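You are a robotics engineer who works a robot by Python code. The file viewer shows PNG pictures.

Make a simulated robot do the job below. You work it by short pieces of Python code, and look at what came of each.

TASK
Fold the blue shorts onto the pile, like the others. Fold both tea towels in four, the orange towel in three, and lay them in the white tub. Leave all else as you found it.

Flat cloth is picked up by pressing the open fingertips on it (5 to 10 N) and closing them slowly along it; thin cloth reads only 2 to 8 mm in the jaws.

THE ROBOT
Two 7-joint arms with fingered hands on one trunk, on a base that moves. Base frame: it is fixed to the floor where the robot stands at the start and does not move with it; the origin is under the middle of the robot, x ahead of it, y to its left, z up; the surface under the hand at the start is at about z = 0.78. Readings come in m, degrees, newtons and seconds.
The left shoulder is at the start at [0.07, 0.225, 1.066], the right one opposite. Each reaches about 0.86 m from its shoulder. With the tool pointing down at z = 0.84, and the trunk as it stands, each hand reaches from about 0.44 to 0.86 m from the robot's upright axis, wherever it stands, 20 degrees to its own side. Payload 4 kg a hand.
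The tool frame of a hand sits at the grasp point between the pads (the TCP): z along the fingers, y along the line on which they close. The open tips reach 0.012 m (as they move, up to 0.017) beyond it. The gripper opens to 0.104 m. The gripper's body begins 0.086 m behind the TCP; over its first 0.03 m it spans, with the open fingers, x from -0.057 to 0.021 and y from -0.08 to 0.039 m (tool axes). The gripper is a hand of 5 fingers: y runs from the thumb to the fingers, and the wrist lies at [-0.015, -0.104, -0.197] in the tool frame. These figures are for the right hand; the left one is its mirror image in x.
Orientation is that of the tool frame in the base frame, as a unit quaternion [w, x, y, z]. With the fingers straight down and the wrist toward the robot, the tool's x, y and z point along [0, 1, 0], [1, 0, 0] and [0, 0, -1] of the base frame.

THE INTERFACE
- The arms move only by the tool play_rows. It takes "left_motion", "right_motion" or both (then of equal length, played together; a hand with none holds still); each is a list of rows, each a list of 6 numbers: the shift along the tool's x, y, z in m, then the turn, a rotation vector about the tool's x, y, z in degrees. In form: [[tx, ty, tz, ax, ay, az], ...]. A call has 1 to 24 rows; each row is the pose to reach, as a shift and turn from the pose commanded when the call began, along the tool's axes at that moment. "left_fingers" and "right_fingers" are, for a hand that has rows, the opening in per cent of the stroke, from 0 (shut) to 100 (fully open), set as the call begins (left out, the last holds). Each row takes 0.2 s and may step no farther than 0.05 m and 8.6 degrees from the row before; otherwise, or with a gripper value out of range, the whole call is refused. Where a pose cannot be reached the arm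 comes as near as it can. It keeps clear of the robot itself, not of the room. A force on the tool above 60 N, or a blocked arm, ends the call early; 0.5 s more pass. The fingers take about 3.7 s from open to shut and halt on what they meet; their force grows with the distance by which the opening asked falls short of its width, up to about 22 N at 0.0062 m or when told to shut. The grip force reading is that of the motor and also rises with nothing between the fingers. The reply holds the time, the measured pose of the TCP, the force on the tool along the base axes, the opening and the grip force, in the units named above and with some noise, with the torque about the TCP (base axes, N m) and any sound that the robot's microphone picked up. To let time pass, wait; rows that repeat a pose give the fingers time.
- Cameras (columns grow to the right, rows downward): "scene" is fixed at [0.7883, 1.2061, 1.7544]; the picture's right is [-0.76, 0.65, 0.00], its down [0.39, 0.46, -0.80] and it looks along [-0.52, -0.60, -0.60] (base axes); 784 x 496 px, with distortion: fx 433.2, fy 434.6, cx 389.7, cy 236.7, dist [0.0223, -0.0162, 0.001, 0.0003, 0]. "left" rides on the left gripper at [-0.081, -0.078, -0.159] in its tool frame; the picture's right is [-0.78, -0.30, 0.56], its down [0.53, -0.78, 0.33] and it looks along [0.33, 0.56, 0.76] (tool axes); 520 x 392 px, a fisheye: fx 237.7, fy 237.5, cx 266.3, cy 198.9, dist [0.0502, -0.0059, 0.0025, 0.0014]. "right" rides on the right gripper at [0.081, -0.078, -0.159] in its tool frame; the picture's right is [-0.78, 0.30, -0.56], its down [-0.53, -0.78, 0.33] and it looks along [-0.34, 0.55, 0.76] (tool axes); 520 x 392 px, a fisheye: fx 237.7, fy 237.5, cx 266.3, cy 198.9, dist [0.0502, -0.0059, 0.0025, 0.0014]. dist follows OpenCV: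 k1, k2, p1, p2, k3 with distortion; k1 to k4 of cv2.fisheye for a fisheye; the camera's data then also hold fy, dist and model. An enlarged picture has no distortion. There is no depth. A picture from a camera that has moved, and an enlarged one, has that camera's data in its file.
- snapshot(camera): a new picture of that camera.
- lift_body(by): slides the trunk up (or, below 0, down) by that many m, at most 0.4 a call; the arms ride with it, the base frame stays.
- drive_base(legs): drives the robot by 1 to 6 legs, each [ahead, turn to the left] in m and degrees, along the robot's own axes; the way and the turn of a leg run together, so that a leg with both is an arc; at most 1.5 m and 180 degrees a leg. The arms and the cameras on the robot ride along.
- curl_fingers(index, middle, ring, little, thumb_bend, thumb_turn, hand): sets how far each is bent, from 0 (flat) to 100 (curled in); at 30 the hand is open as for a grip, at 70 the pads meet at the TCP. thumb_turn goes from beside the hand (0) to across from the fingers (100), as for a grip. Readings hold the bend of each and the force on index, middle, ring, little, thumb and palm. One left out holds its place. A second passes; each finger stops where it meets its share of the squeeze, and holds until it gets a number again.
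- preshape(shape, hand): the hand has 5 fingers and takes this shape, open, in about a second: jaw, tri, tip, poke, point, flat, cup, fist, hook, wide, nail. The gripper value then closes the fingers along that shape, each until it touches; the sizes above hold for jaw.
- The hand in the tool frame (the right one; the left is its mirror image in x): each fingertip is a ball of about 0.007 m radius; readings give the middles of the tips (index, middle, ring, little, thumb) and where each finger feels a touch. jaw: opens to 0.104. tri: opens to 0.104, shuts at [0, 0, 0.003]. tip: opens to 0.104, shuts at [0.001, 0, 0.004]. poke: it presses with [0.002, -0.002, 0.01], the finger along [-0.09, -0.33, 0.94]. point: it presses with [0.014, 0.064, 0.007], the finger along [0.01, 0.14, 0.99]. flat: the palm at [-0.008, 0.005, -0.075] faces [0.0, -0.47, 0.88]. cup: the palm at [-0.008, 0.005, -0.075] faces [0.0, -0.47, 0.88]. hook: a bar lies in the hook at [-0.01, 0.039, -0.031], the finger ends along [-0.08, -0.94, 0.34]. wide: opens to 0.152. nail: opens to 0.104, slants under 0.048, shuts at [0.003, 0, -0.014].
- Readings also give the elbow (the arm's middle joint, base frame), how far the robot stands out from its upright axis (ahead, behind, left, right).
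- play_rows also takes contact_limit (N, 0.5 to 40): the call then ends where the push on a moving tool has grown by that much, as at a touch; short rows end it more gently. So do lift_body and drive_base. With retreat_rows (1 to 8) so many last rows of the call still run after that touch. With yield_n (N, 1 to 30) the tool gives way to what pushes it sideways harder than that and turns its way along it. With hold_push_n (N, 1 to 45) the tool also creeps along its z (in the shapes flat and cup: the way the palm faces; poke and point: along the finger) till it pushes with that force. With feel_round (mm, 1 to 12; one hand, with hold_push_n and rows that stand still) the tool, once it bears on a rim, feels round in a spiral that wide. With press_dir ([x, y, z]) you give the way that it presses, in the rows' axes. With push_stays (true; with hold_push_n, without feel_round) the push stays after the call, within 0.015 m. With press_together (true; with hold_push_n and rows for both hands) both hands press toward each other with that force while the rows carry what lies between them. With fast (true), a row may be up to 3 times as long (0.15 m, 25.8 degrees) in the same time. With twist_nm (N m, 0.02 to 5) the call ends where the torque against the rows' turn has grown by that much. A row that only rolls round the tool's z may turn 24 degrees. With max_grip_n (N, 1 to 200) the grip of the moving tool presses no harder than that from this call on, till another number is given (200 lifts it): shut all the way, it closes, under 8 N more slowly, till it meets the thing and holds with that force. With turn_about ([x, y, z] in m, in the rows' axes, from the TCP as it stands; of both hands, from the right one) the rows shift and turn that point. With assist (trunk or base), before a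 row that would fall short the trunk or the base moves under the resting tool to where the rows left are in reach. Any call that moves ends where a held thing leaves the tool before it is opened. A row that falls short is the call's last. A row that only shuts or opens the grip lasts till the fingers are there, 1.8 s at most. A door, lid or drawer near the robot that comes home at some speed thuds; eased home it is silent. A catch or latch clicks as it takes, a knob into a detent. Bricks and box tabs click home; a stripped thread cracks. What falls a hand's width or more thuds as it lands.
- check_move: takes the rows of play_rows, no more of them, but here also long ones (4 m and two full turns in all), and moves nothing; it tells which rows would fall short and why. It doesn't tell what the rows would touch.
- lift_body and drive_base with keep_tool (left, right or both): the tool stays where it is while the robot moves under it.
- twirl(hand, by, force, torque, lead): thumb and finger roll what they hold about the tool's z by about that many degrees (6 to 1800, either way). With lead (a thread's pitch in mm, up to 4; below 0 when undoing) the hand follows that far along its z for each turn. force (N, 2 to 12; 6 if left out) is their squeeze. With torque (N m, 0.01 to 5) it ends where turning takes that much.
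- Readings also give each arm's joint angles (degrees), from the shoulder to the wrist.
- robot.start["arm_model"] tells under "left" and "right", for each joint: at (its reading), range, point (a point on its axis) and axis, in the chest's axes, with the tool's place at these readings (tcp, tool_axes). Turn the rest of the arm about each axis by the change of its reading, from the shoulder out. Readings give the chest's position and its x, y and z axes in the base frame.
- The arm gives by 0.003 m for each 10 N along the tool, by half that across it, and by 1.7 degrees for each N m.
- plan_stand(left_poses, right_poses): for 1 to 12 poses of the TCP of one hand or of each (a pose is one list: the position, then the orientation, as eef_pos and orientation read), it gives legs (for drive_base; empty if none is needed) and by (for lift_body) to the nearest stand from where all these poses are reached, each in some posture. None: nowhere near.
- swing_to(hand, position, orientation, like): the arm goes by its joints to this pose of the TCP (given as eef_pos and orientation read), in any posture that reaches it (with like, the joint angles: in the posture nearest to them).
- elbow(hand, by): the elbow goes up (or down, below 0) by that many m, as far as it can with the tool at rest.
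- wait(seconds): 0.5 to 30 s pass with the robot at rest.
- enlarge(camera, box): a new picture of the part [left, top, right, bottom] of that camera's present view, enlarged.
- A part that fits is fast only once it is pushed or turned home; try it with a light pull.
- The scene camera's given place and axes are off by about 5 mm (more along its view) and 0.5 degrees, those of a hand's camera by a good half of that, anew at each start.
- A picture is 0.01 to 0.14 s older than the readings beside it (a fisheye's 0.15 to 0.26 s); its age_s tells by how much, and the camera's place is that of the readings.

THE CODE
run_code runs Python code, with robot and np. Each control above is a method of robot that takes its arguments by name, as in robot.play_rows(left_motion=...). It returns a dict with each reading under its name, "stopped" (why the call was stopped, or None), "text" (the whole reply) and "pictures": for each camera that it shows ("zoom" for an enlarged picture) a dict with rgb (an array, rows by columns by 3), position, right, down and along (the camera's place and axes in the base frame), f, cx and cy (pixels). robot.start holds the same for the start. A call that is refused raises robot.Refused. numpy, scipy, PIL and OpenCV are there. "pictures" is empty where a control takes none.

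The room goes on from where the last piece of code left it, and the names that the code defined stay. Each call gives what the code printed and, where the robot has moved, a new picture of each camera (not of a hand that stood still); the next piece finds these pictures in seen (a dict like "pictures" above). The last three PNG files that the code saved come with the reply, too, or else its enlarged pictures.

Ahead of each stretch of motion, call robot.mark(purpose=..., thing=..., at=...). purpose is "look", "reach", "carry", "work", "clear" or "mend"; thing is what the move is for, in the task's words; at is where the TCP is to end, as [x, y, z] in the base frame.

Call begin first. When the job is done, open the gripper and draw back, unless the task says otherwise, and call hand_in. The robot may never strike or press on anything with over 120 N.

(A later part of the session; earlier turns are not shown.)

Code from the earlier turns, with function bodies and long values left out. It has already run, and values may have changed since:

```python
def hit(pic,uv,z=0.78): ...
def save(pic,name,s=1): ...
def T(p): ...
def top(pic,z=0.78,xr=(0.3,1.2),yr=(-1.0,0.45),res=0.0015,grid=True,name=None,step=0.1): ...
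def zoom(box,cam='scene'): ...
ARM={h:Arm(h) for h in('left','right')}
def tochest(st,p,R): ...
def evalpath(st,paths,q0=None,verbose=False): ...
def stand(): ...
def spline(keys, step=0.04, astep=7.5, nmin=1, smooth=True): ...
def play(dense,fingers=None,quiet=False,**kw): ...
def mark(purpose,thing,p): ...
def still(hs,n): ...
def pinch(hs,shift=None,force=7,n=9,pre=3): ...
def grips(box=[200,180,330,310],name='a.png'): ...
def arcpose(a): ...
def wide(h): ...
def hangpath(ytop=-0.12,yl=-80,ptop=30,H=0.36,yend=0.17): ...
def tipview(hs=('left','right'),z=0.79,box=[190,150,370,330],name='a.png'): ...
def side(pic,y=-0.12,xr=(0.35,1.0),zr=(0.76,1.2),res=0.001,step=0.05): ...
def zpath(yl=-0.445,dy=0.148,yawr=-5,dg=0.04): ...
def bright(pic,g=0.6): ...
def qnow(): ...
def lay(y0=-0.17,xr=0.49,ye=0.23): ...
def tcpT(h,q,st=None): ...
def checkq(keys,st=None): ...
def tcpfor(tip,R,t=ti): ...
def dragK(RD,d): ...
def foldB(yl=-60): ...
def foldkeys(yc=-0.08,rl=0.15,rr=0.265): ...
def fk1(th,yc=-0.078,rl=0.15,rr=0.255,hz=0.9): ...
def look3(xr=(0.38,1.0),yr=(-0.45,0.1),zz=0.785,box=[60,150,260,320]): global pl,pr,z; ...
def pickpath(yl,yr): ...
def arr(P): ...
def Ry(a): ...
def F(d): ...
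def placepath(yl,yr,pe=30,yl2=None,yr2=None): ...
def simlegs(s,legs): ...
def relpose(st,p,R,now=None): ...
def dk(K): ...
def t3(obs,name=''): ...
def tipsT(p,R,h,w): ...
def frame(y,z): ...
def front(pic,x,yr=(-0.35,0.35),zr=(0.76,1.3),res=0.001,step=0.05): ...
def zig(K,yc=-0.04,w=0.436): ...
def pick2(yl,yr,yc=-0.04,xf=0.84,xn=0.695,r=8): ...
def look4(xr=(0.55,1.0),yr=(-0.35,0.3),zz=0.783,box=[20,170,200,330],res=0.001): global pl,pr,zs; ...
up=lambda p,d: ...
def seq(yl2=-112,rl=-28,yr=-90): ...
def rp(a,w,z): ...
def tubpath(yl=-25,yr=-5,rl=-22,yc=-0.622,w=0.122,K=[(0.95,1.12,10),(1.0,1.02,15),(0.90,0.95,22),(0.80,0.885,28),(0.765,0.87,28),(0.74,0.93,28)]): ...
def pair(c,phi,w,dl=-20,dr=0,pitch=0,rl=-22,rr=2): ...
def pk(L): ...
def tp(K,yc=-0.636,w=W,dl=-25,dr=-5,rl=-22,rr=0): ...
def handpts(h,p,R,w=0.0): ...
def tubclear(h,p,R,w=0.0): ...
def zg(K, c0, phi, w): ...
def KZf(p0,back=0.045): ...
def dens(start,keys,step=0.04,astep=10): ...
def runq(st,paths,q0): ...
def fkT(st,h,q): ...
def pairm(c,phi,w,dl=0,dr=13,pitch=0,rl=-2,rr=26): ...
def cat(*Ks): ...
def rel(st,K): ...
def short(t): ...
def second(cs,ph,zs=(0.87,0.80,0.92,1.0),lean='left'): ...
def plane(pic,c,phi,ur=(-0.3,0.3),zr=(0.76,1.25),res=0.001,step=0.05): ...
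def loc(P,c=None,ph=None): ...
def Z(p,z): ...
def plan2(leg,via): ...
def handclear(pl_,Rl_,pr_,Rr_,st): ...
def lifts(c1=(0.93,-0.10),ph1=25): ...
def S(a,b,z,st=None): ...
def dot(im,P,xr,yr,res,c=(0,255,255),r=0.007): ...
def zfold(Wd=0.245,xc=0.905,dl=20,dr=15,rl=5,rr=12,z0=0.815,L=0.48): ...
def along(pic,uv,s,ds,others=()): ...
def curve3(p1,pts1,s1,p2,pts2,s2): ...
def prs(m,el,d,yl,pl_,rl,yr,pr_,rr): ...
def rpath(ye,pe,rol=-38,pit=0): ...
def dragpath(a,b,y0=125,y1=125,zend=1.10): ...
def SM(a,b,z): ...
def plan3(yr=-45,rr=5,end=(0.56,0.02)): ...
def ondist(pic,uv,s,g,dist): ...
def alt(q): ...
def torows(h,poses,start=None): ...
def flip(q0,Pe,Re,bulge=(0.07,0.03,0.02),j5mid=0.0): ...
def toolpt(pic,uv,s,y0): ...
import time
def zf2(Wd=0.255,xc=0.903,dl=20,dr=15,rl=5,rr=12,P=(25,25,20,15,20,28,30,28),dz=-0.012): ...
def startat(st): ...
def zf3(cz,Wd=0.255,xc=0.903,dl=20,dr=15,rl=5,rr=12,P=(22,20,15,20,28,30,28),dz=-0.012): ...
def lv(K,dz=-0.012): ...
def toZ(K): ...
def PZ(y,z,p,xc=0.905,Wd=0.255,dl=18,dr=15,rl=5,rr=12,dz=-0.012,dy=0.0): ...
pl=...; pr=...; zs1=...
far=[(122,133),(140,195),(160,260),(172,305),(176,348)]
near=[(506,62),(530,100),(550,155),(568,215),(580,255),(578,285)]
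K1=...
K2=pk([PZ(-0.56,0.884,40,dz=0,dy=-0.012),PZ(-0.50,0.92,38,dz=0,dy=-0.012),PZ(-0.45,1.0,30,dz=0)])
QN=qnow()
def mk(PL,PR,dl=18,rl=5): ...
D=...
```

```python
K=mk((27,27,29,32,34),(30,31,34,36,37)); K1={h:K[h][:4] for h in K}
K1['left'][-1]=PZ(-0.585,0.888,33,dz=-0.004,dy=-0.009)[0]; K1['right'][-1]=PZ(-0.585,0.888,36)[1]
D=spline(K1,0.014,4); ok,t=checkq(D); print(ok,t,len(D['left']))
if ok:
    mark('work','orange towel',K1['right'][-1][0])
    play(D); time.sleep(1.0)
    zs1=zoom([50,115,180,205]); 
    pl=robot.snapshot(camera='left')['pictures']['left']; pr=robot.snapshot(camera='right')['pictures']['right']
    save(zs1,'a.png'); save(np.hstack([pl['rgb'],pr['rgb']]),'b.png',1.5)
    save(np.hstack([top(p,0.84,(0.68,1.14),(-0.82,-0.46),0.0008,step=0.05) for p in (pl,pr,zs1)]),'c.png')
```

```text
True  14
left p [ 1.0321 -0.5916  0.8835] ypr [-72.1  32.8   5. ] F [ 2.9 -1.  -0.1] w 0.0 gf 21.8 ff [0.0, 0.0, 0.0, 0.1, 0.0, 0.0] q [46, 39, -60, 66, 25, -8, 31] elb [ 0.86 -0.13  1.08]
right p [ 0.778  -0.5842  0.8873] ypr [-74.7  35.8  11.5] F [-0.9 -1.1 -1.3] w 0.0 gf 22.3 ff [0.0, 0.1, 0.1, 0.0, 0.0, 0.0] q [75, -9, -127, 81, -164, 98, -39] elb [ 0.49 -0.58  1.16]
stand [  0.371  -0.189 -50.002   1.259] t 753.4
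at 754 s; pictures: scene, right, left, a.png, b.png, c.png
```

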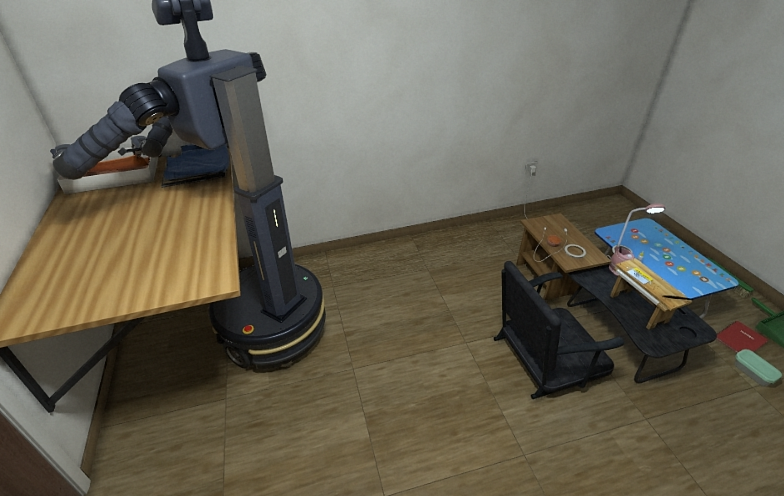

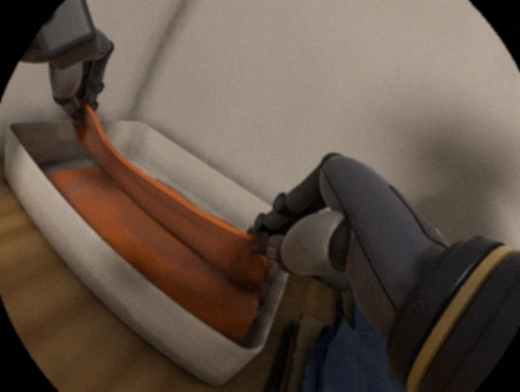

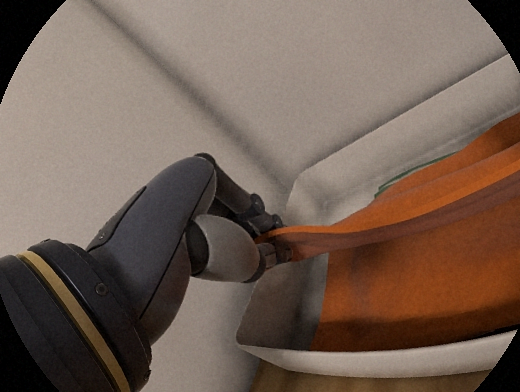

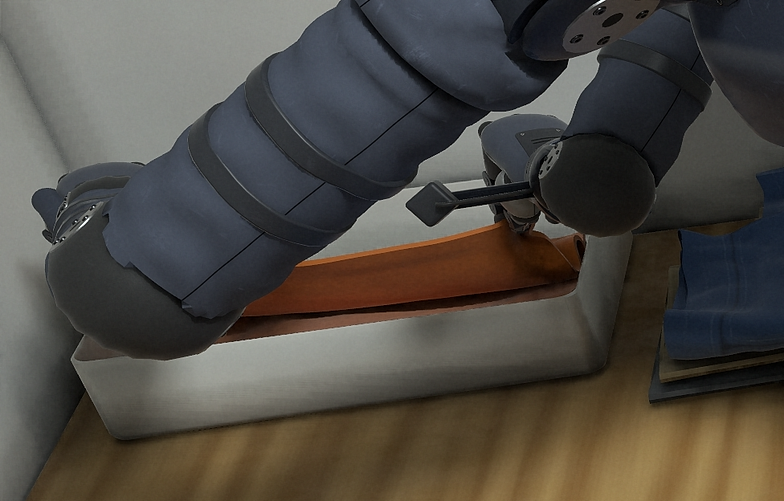

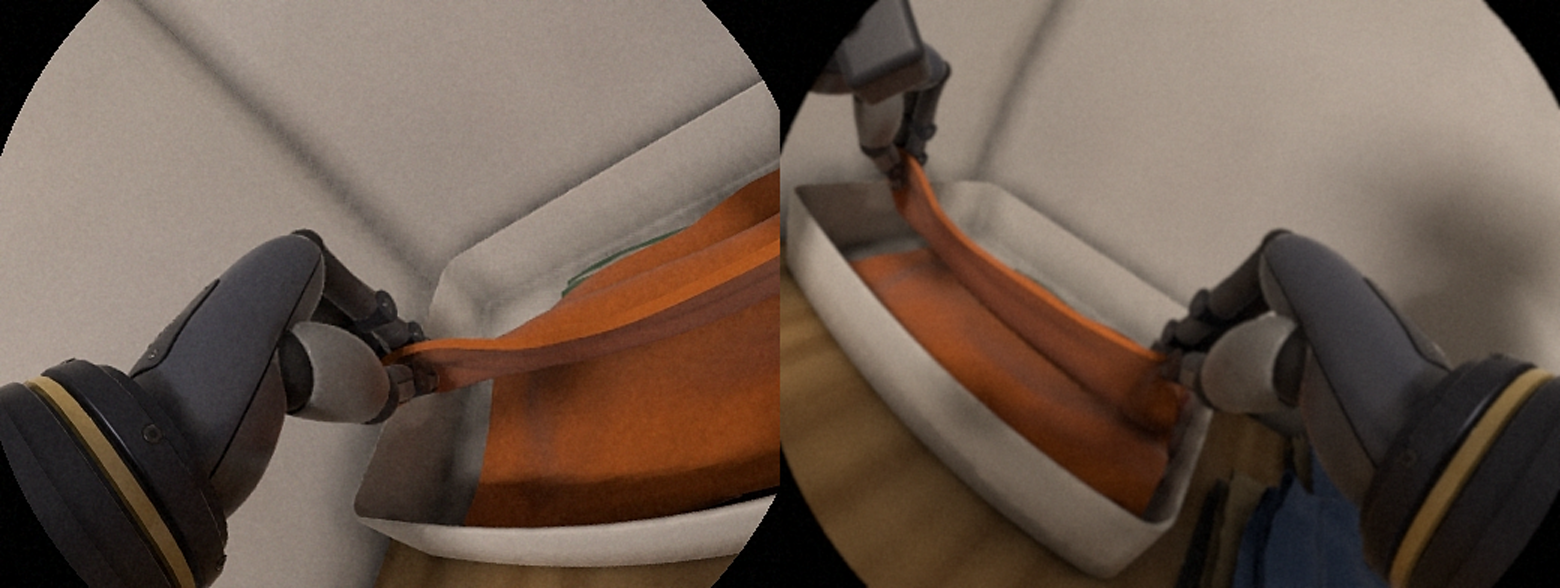

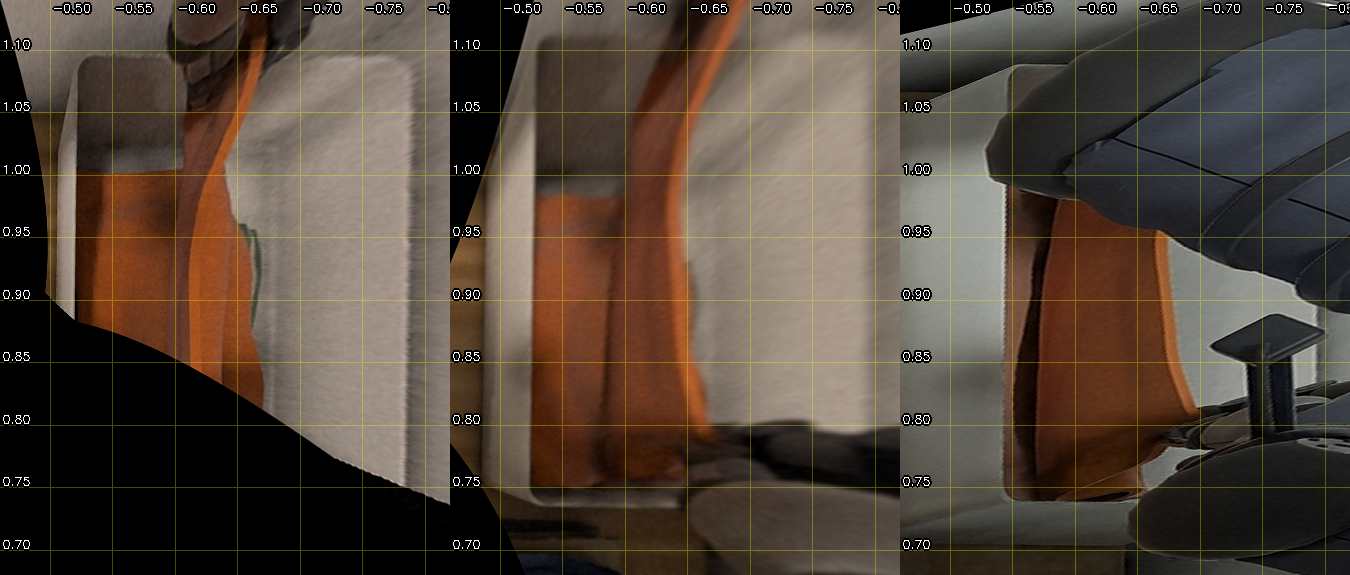

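```python
zs2=zoom([125,140,160,172]); zl2=zoom([270,90,520,380],'left'); zr2=zoom([20,100,300,380],'right')
save(zs2,'a.png'); save(np.hstack([zl2['rgb'],zr2['rgb']]),'b.png',1.5)
save(np.hstack([top(p,z,(0.68,1.14),(-0.82,-0.46),0.0008,step=0.05) for p,z in ((zl2,0.815),(zl2,0.83),(zr2,0.815))]),'c.png')
```

```text
at 754 s; pictures: a.png, b.png, c.png
```

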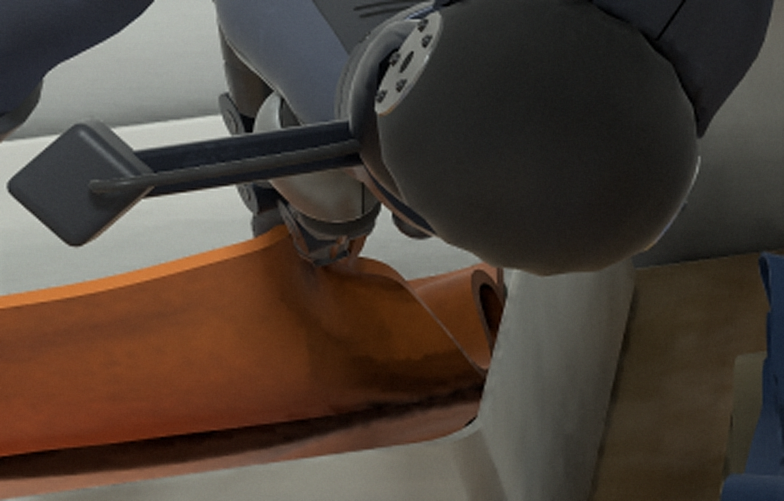

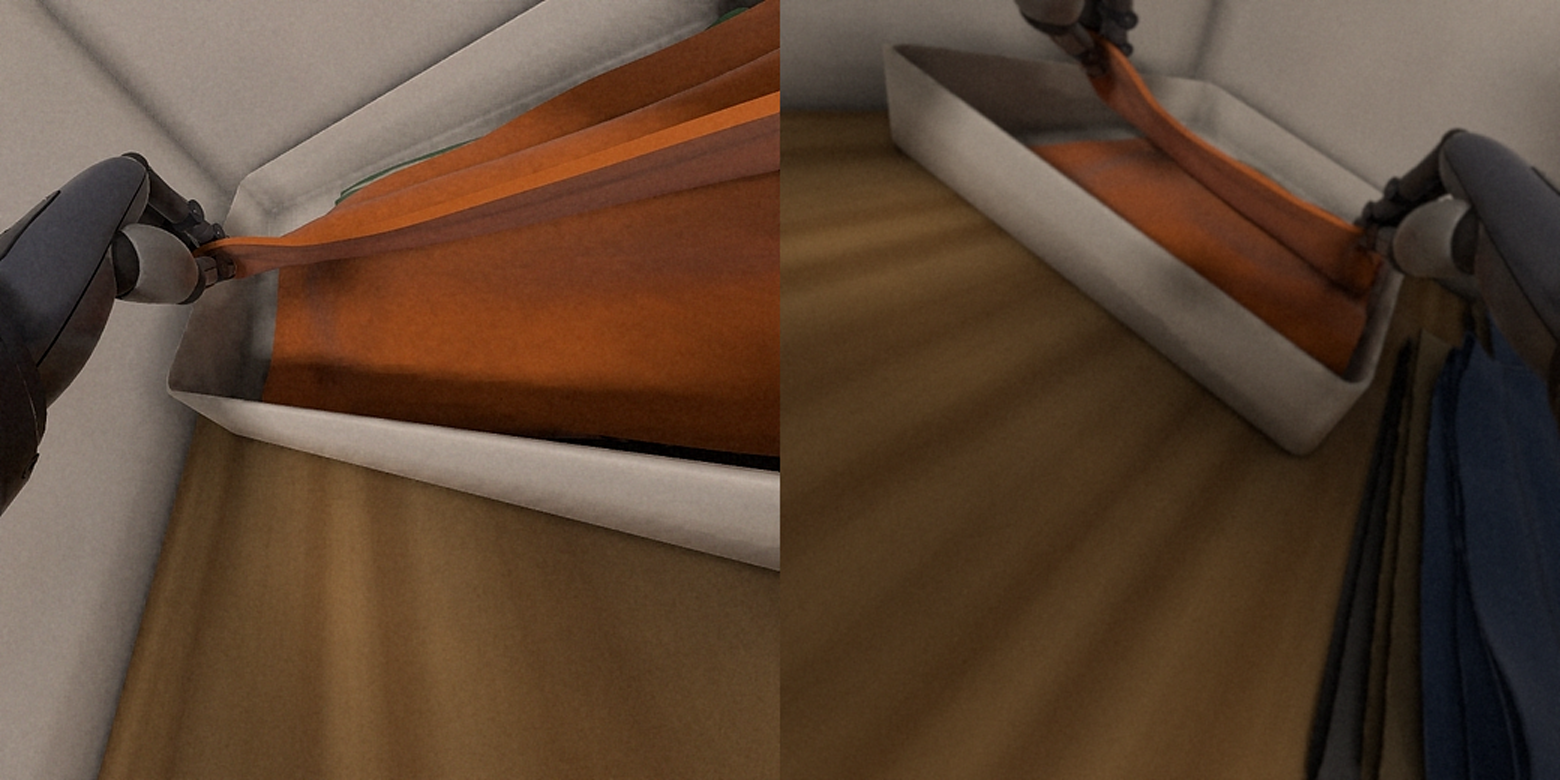

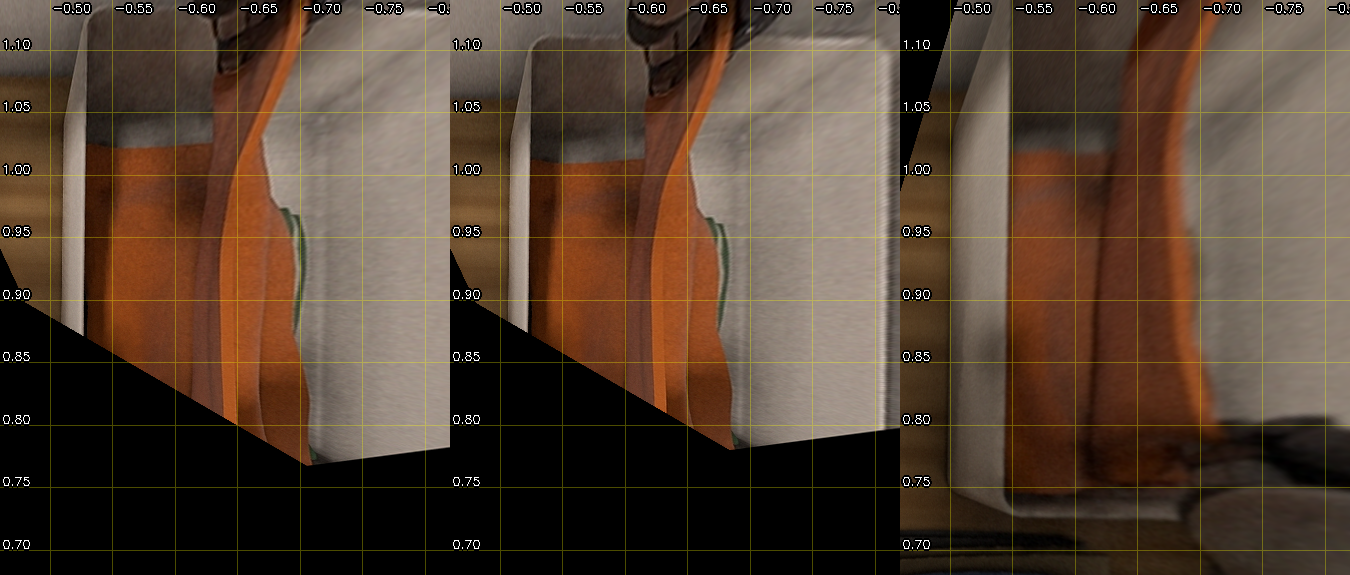

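```python
K1=pk([PZ(-0.645,0.935,30,dz=-0.014),PZ(-0.705,0.995,25,dz=-0.02),PZ(-0.723,1.025,22,dz=-0.022)])
K2=pk([PZ(-0.725,0.955,26,dz=-0.022),PZ(-0.65,0.90,30,dz=-0.014),PZ(-0.57,0.885,33,dz=0)])
print(checkq(spline(cat(K1,K2),0.03,7)))
D=spline(K1,0.016,4); ok,t=checkq(D); print(ok,t,len(D['left']))
print([min((handpts(h,p,R)[0][:,1]-handpts(h,p,R)[1]).min() for p,R in D[h]).round(3) for h in D])
if ok:
    mark('mend','orange towel',K1['right'][-1][0])
    play(D); time.sleep(1.0)
    zs1=zoom([50,115,180,205]); 
    pl=robot.snapshot(camera='left')['pictures']['left']; pr=robot.snapshot(camera='right')['pictures']['right']
    save(zs1,'a.png'); save(np.hstack([pl['rgb'],pr['rgb']]),'b.png',1.5)
    save(np.hstack([top(p,0.82,(0.68,1.14),(-0.82,-0.46),0.0008,step=0.05) for p in (pl,pr,zs1)]),'c.png')
```

```text
(True, '')
True  13
[np.float64(-0.755), np.float64(-0.763)]
left p [ 1.0323 -0.7214  1.0022] ypr [-72.1  21.7   5.3] F [-0.1 -1.4 -1. ] w 0.0 gf 22.2 ff [0.1, 0.0, 0.0, 0.1, 0.0, 0.1] q [80, 20, -90, 41, 77, -22, 5] elb [ 0.86 -0.28  1.2 ]
right p [ 0.7778 -0.7233  1.024 ] ypr [-75.   21.8  11.8] F [-0.6 -1.  -1.1] w 0.0 gf 22.0 ff [0.0, 0.0, 0.0, 0.1, 0.0, 0.0] q [95, 12, -114, 88, -147, 77, -59] elb [ 0.41 -0.67  1.28]
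stand [  0.37   -0.19  -50.002   1.26 ] t 756.8
at 758 s; pictures: scene, right, left, a.png, b.png, c.png
```

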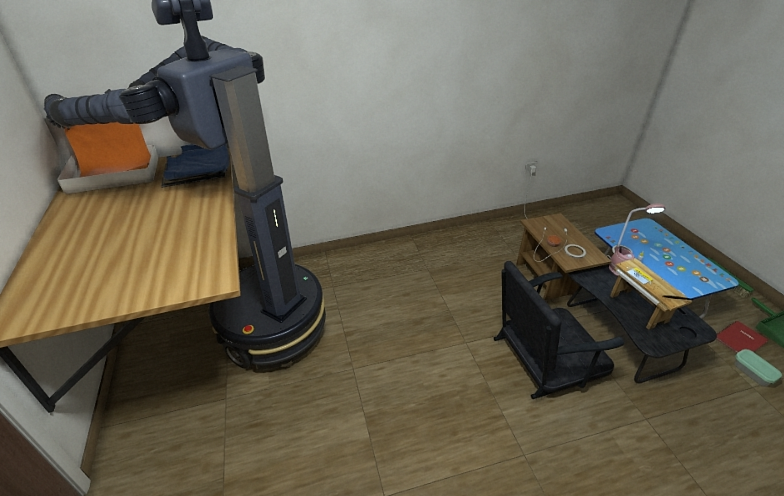

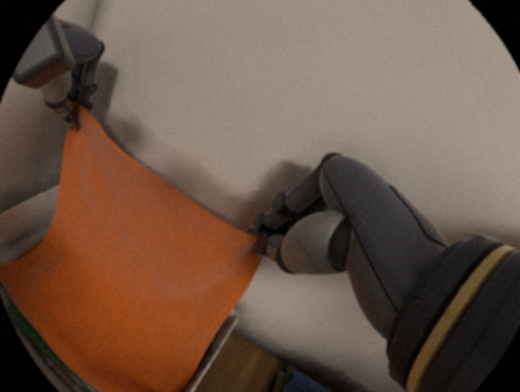

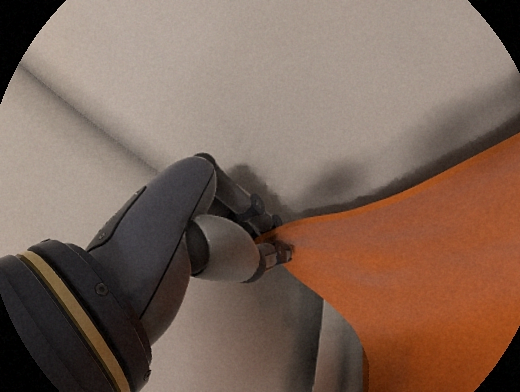

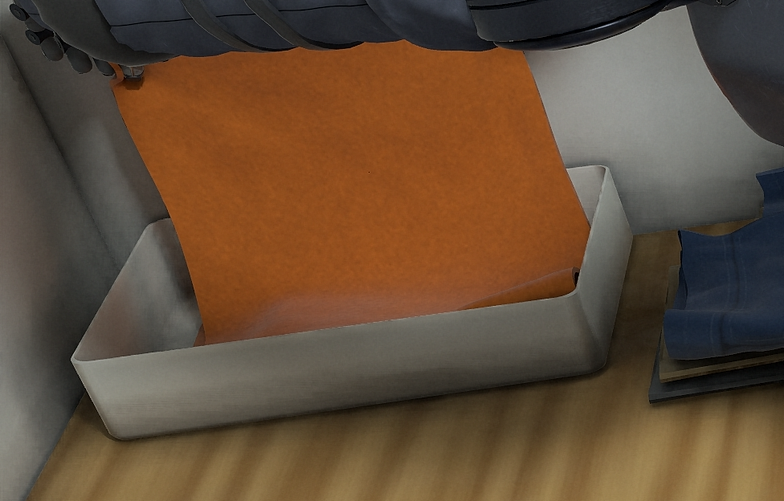

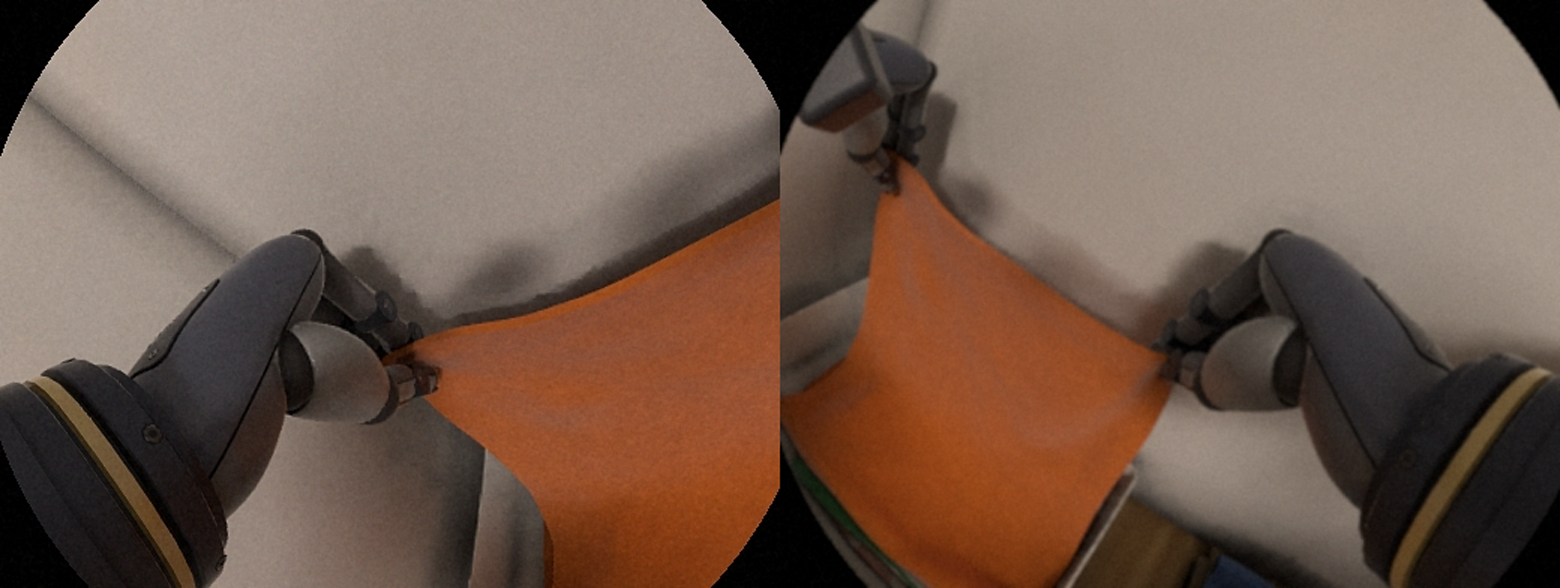

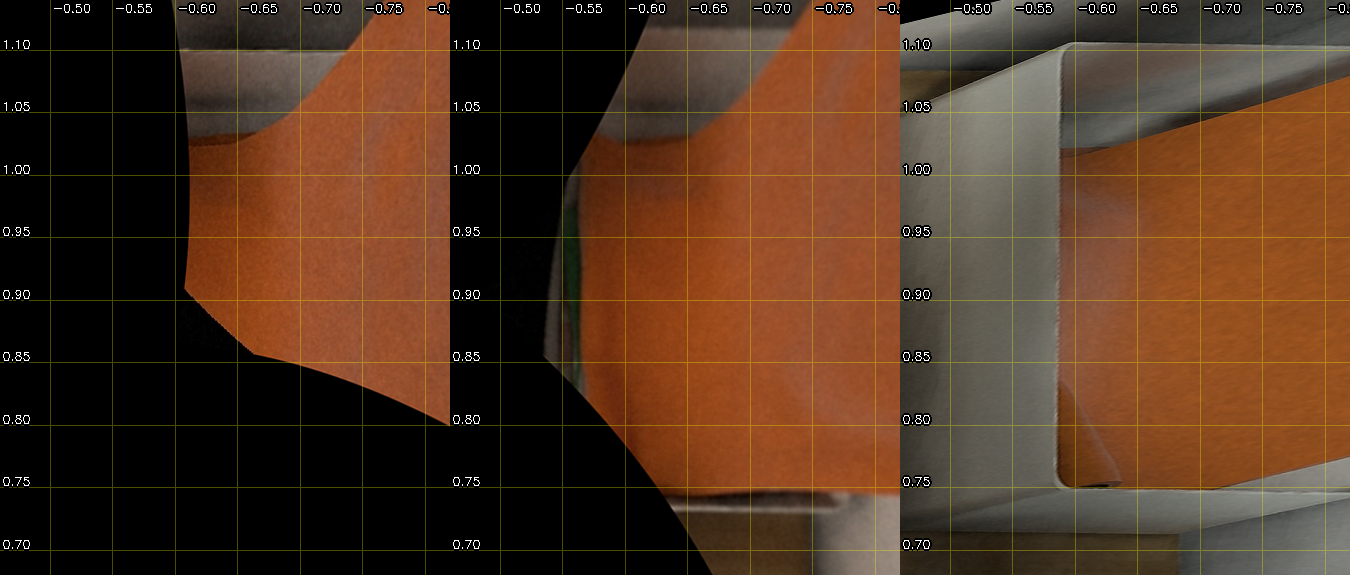

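```python
zs2=zoom([125,140,160,172]); zl2=zoom([260,220,420,392],'left'); zr2=zoom([0,100,150,330],'right'); zs3=zoom([55,120,110,185])
save(np.vstack([zs2['rgb'],zs3['rgb']]),'a.png'); save(np.hstack([zl2['rgb'],zr2['rgb']]),'b.png',1.5)
farL=[(428,400),(455,424),(485,448),(510,468),(532,497),(545,530),(552,555),(553,585)]
e=curve3(pl,farL,1.5,pr,[(878-780,205),(872-780,250),(867-780,295),(858-780,335),(845-780,360),(815-780,382)],1.5)
far=[(111,90),(135,145),(165,200),(190,270),(203,330),(206,343)]
print(); e=curve3(zs1,far,1,pr,[(878-780,205),(872-780,250),(867-780,295),(858-780,335),(845-780,360),(815-780,382)],1.5)
for z in (0.80,0.81,0.82,0.83,0.84): print(z,T(hit(pr,(3/1.5,398/1.5),z)).round(3),T(hit(pr,(60/1.5,505/1.5),z)).round(3),T(hit(pr,(130/1.5,580/1.5),z)).round(3),T(hit(zs1,(573,268),z)).round(3))
```

```text
(98, 205) [ 1.011 -0.695  0.992] [0. 0.]
(92, 250) [ 1.012 -0.689  0.951] [0.0001 0.0001]
(87, 295) [ 1.019 -0.684  0.899] [0. 0.]
(78, 335) [ 1.034 -0.674  0.836] [0. 0.]
(65, 360) [ 1.035 -0.653  0.811] [0.0001 0.0001]
(35, 382) [ 1.019 -0.612  0.83 ] [0.0005 0.0005]

(98, 205) [ 1.039 -0.71   0.971] [0.0002 0.0002]
(92, 250) [ 1.037 -0.702  0.929] [0.0002 0.0002]
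(87, 295) [ 1.032 -0.69   0.884] [0.0002 0.0002]
(78, 335) [ 1.031 -0.673  0.841] [0.0001 0.0001]
(65, 360) [ 1.03  -0.652  0.818] [0. 0.]
(35, 382) [ 1.016 -0.611  0.835] [0. 0.]
0.8 [ 1.046 -0.578  0.8  ] [ 0.924 -0.563  0.8  ] [ 0.838 -0.561  0.8  ] [ 0.765 -0.678  0.8  ]
0.81 [ 1.039 -0.578  0.81 ] [ 0.92  -0.563  0.81 ] [ 0.837 -0.562  0.81 ] [ 0.76  -0.656  0.81 ]
0.82 [ 1.031 -0.578  0.82 ] [ 0.917 -0.564  0.82 ] [ 0.835 -0.562  0.82 ] [ 0.755 -0.634  0.82 ]
0.83 [ 1.024 -0.578  0.83 ] [ 0.913 -0.564  0.83 ] [ 0.834 -0.563  0.83 ] [ 0.75  -0.612  0.83 ]
0.84 [ 1.017 -0.578  0.84 ] [ 0.909 -0.565  0.84 ] [ 0.833 -0.563  0.84 ] [ 0.745 -0.591  0.84 ]
at 758 s; pictures: a.png, b.png
```

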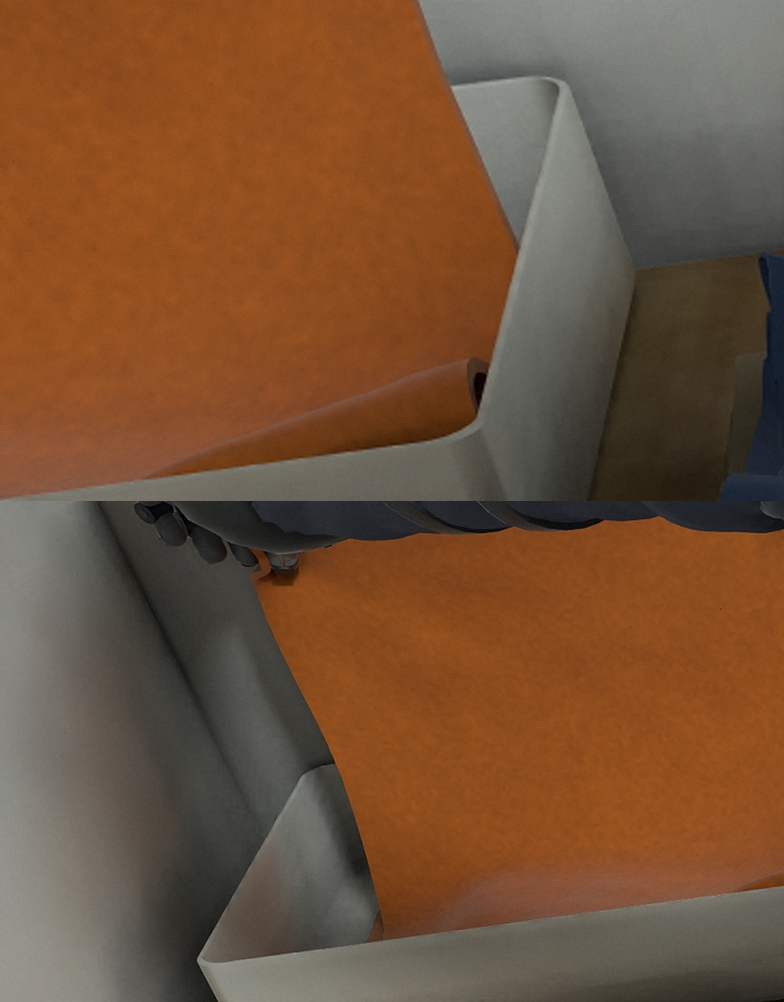

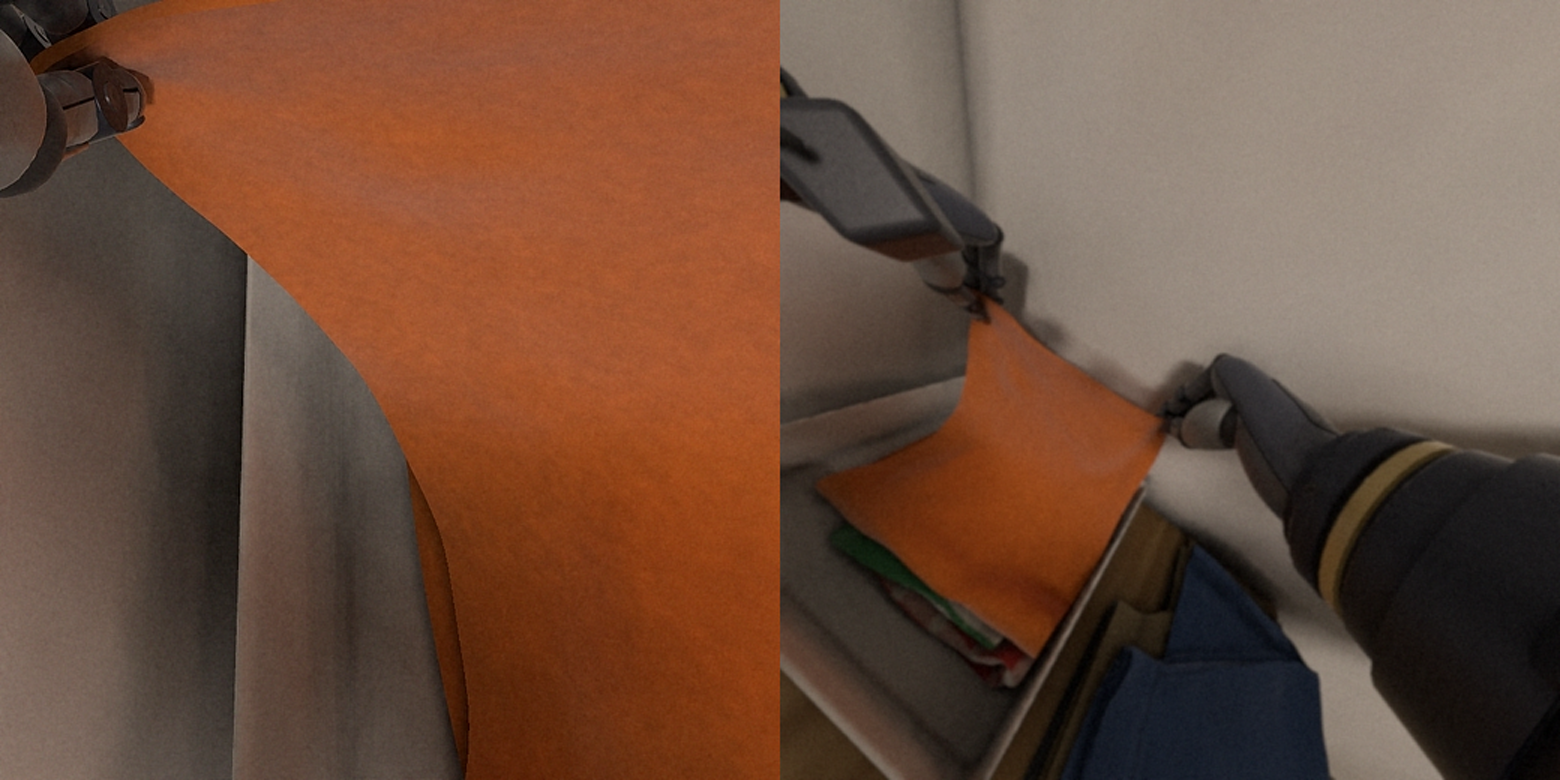

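```python
K1=pk([PZ(-0.726,0.985,25,dz=-0.022),PZ(-0.724,0.948,28,dz=-0.022),PZ(-0.70,0.922,29,dz=-0.02),PZ(-0.655,0.893,30,dz=-0.014,dy=-0.005),PZ(-0.612,0.876,30,dz=-0.01,dy=-0.01)])
K2=pk([PZ(-0.575,0.866,30,dz=-0.006,dy=-0.012),PZ(-0.54,0.90,30,dz=0,dy=-0.012),PZ(-0.49,0.97,28,dz=0)])
Dall=spline(cat(K1,K2),0.025,7); print(checkq(Dall))
for h in Dall:
    print(h,min([tubclear(h,p,R,0.0) for p,R in Dall[h]],key=lambda a:a[0]), tubclear(h,*K2[h][0],0.02), min((handpts(h,p,R)[0][:,1]-handpts(h,p,R)[1]).min() for p,R in Dall[h]).round(3))
D=spline(K1,0.014,4); ok,t=checkq(D); print(ok,t,len(D['left']))
if ok:
    mark('work','orange towel',K1['right'][-1][0])
    play(D); time.sleep(1.0)
    zs2=zoom([125,140,160,172]); zl2=zoom([270,90,520,380],'left'); zr2=zoom([20,100,300,380],'right')
    save(zs2,'a.png'); save(np.hstack([zl2['rgb'],zr2['rgb']]),'b.png',1.5)
    save(np.hstack([top(p,z,(0.68,1.14),(-0.82,-0.46),0.0008,step=0.05) for p,z in ((zl2,0.815),(zl2,0.835),(zr2,0.825))]),'c.png')
```

```text
(True, '')
left (np.float64(0.0142), 'left', 2) (np.float64(0.0114), 'left', 2) -0.756
right (np.float64(0.0105), 'near', 7) (np.float64(0.0105), 'left', 2) -0.765
True  16
left p [ 1.0327 -0.6204  0.8655] ypr [-71.8  29.7   5.1] F [ 1.4 -1.4  0.9] w 0.0 gf 21.6 ff [0.1, 0.0, 0.1, 0.0, 0.1, 0.0] q [48, 32, -60, 57, 44, -9, 10] elb [ 0.85 -0.17  1.07]
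right p [ 0.7779 -0.6114  0.8756] ypr [-75.   29.6  11.7] F [-1.6 -1.2 -0.4] w 0.0 gf 22.0 ff [0.0, 0.0, 0.0, 0.1, 0.1, 0.1] q [75, -4, -124, 81, -163, 91, -42] elb [ 0.47 -0.6   1.16]
stand [  0.37   -0.191 -50.002   1.258] t 761.4
at 762 s; pictures: scene, right, left, a.png, b.png, c.png
```

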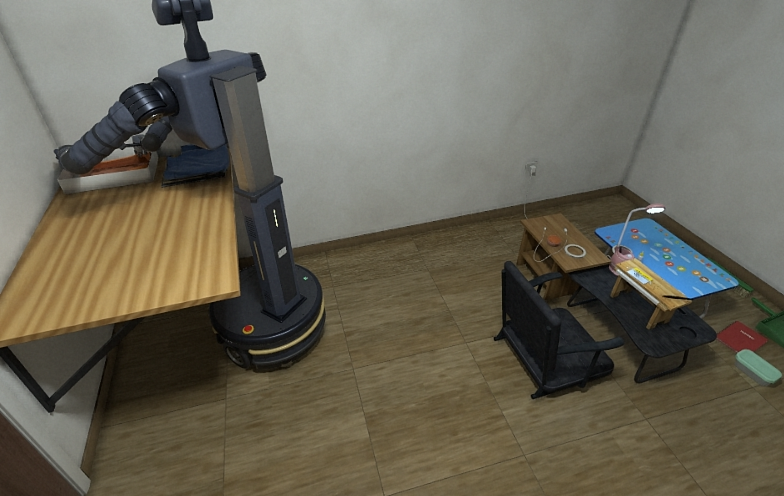

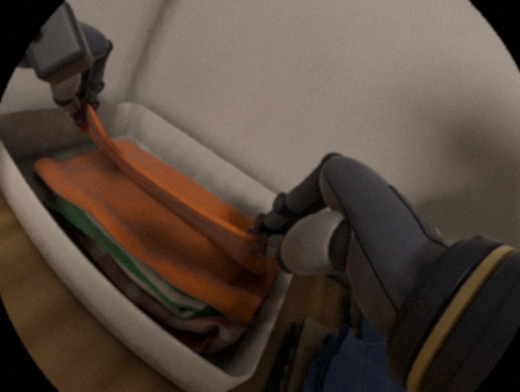

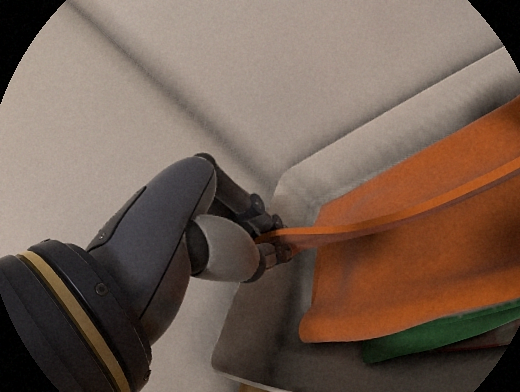

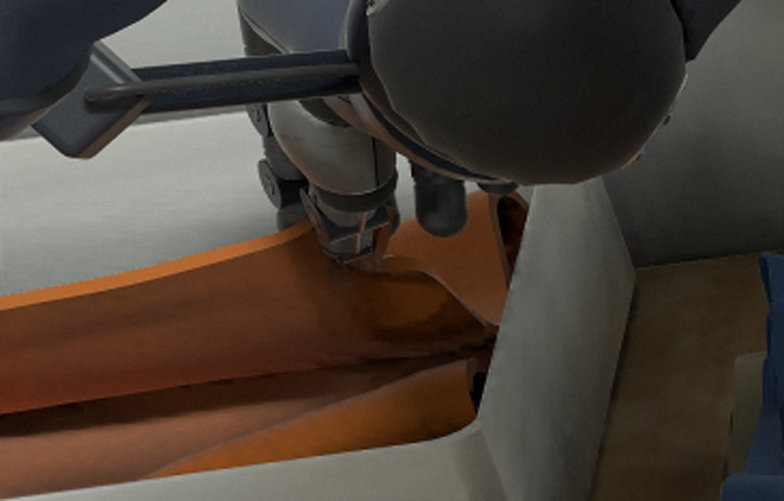

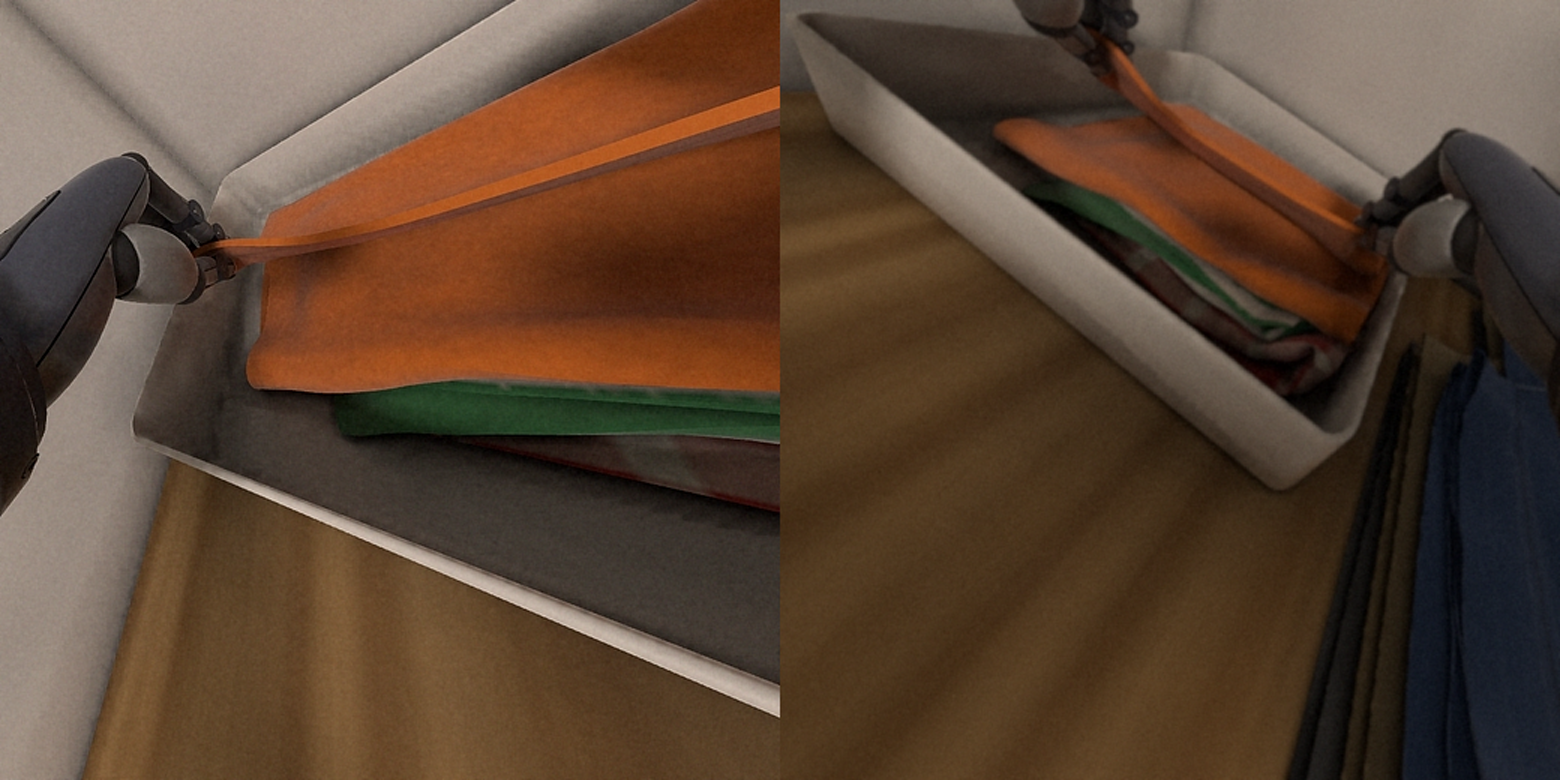

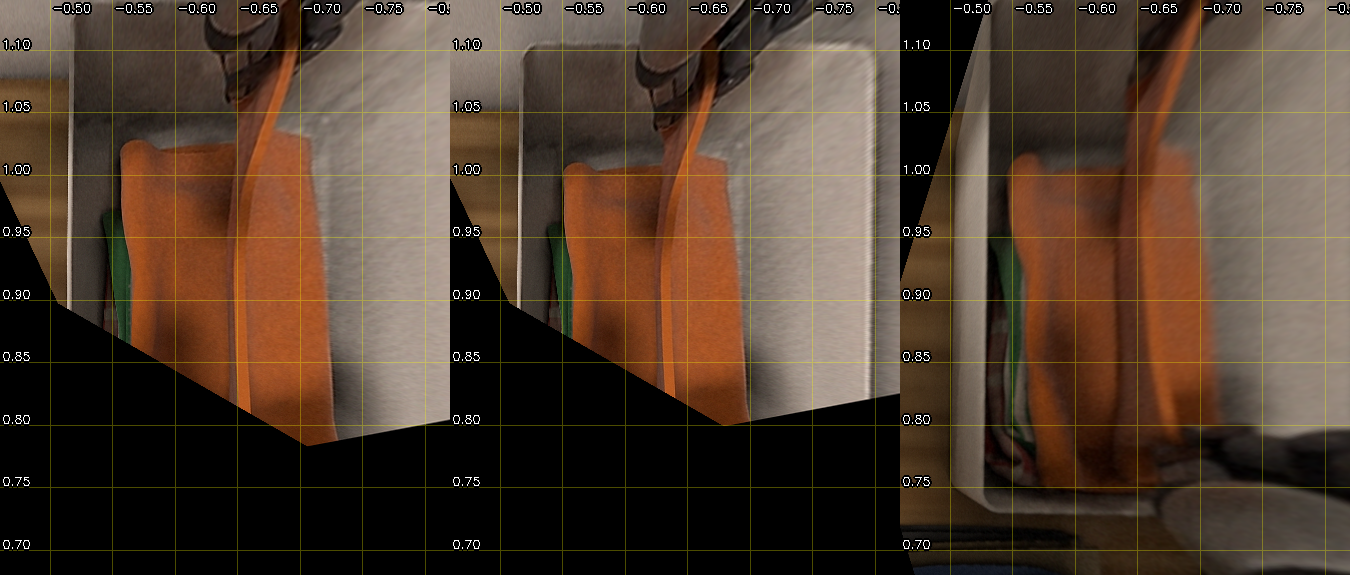

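```python
K1={'left':[PZ(-0.590,0.852,33,dz=0)[0]],'right':[PZ(-0.583,0.868,35,rr=9)[1]]}
for h in K1: print(h,tubclear(h,*K1[h][0],0.0),tubclear(h,*K1[h][0],0.022))
K2={'left':[PZ(-0.565,0.885,33,dz=0)[0],PZ(-0.51,0.96,28,dz=0)[0]],'right':[PZ(-0.558,0.895,35,rr=9)[1],PZ(-0.51,0.96,28)[1]]}
Dall=spline(cat(K1,K2),0.02,7); print(checkq(Dall))
for h in Dall: print(h,min([tubclear(h,p,R,0.022) for p,R in Dall[h]],key=lambda a:a[0]))
D=spline(K1,0.008,2); ok,t=checkq(D); print(ok,t,len(D['left']))
if ok and min(tubclear(h,*K1[h][0],0.0)[0] for h in K1)>0.004:
    mark('work','orange towel',K1['right'][-1][0])
    play(D); time.sleep(0.5)
    zs2=zoom([125,140,160,172]); zl2=zoom([270,90,520,380],'left'); zr2=zoom([20,100,300,380],'right')
    save(zs2,'a.png'); save(np.hstack([zl2['rgb'],zr2['rgb']]),'b.png',1.5)
    save(np.hstack([top(p,z,(0.68,1.14),(-0.82,-0.46),0.0008,step=0.05) for p,z in ((zl2,0.815),(zl2,0.835),(zr2,0.825))]),'c.png')
```

```text
left (np.float64(0.0031), 'left', 3) (np.float64(0.0014), 'left', 3)
right (np.float64(0.0131), 'near', 7) (np.float64(0.0099), 'left', 2)
(True, '')
left (np.float64(0.0022), 'left', 3)
right (np.float64(0.0092), 'left', 2)
True  5
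at 762 s; pictures: scene
```

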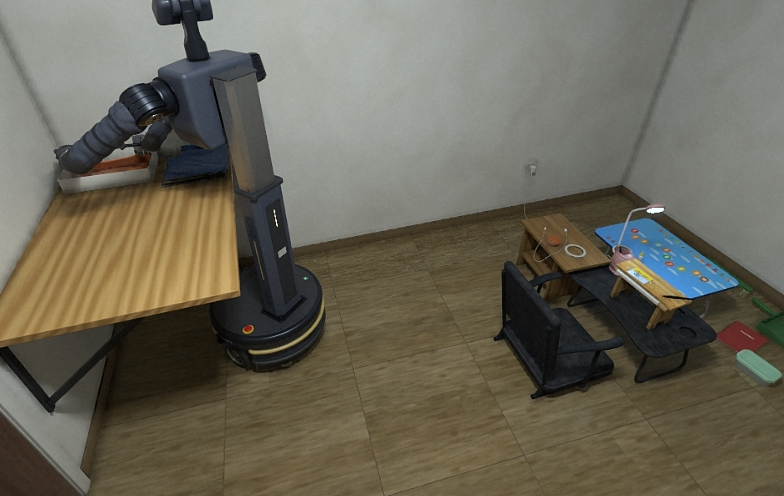

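```python
K1={'left':[PZ(-0.584,0.861,32,dz=0)[0]],'right':[PZ(-0.580,0.868,35,rr=9)[1]]}
for h in K1: print(h,tubclear(h,*K1[h][0],0.0),tubclear(h,*K1[h][0],0.022))
D=spline(K1,0.008,2); ok,t=checkq(D); print(ok,t,len(D['left']))
if ok and min(tubclear(h,*K1[h][0],0.022)[0] for h in K1)>0.006:
    mark('work','orange towel',K1['right'][-1][0])
    play(D); time.sleep(0.5)
    zs2=zoom([125,140,160,172]); zl2=zoom([270,90,520,380],'left'); zr2=zoom([20,100,300,380],'right')
    save(zs2,'a.png'); save(np.hstack([zl2['rgb'],zr2['rgb']]),'b.png',1.5)
    save(np.hstack([top(p,z,(0.68,1.14),(-0.82,-0.46),0.0008,step=0.05) for p,z in ((zl2,0.815),(zl2,0.835),(zr2,0.825))]),'c.png')
```

```text
left (np.float64(0.0138), 'left', 3) (np.float64(0.0078), 'left', 2)
right (np.float64(0.0131), 'near', 7) (np.float64(0.0086), 'left', 2)
True  5
left p [ 1.0326 -0.5821  0.8608] ypr [-71.8  31.6   4.9] F [ 1.4 -1.4  1.7] w 0.0 gf 22.4 ff [0.1, 0.0, 0.1, 0.0, 0.0, 0.1] q [41, 37, -54, 64, 40, -8, 11] elb [ 0.85 -0.13  1.06]
right p [ 0.7776 -0.5796  0.8679] ypr [-75.5  35.    9.1] F [-1.  -1.7  0.5] w 0.0 gf 22.6 ff [0.0, 0.0, 0.1, 0.0, 0.0, 0.0] q [72, -10, -126, 76, -164, 98, -41] elb [ 0.49 -0.57  1.15]
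stand [  0.371  -0.19  -50.002   1.258] t 763.1
at 763 s; pictures: scene, right, left, a.png, b.png, c.png
```

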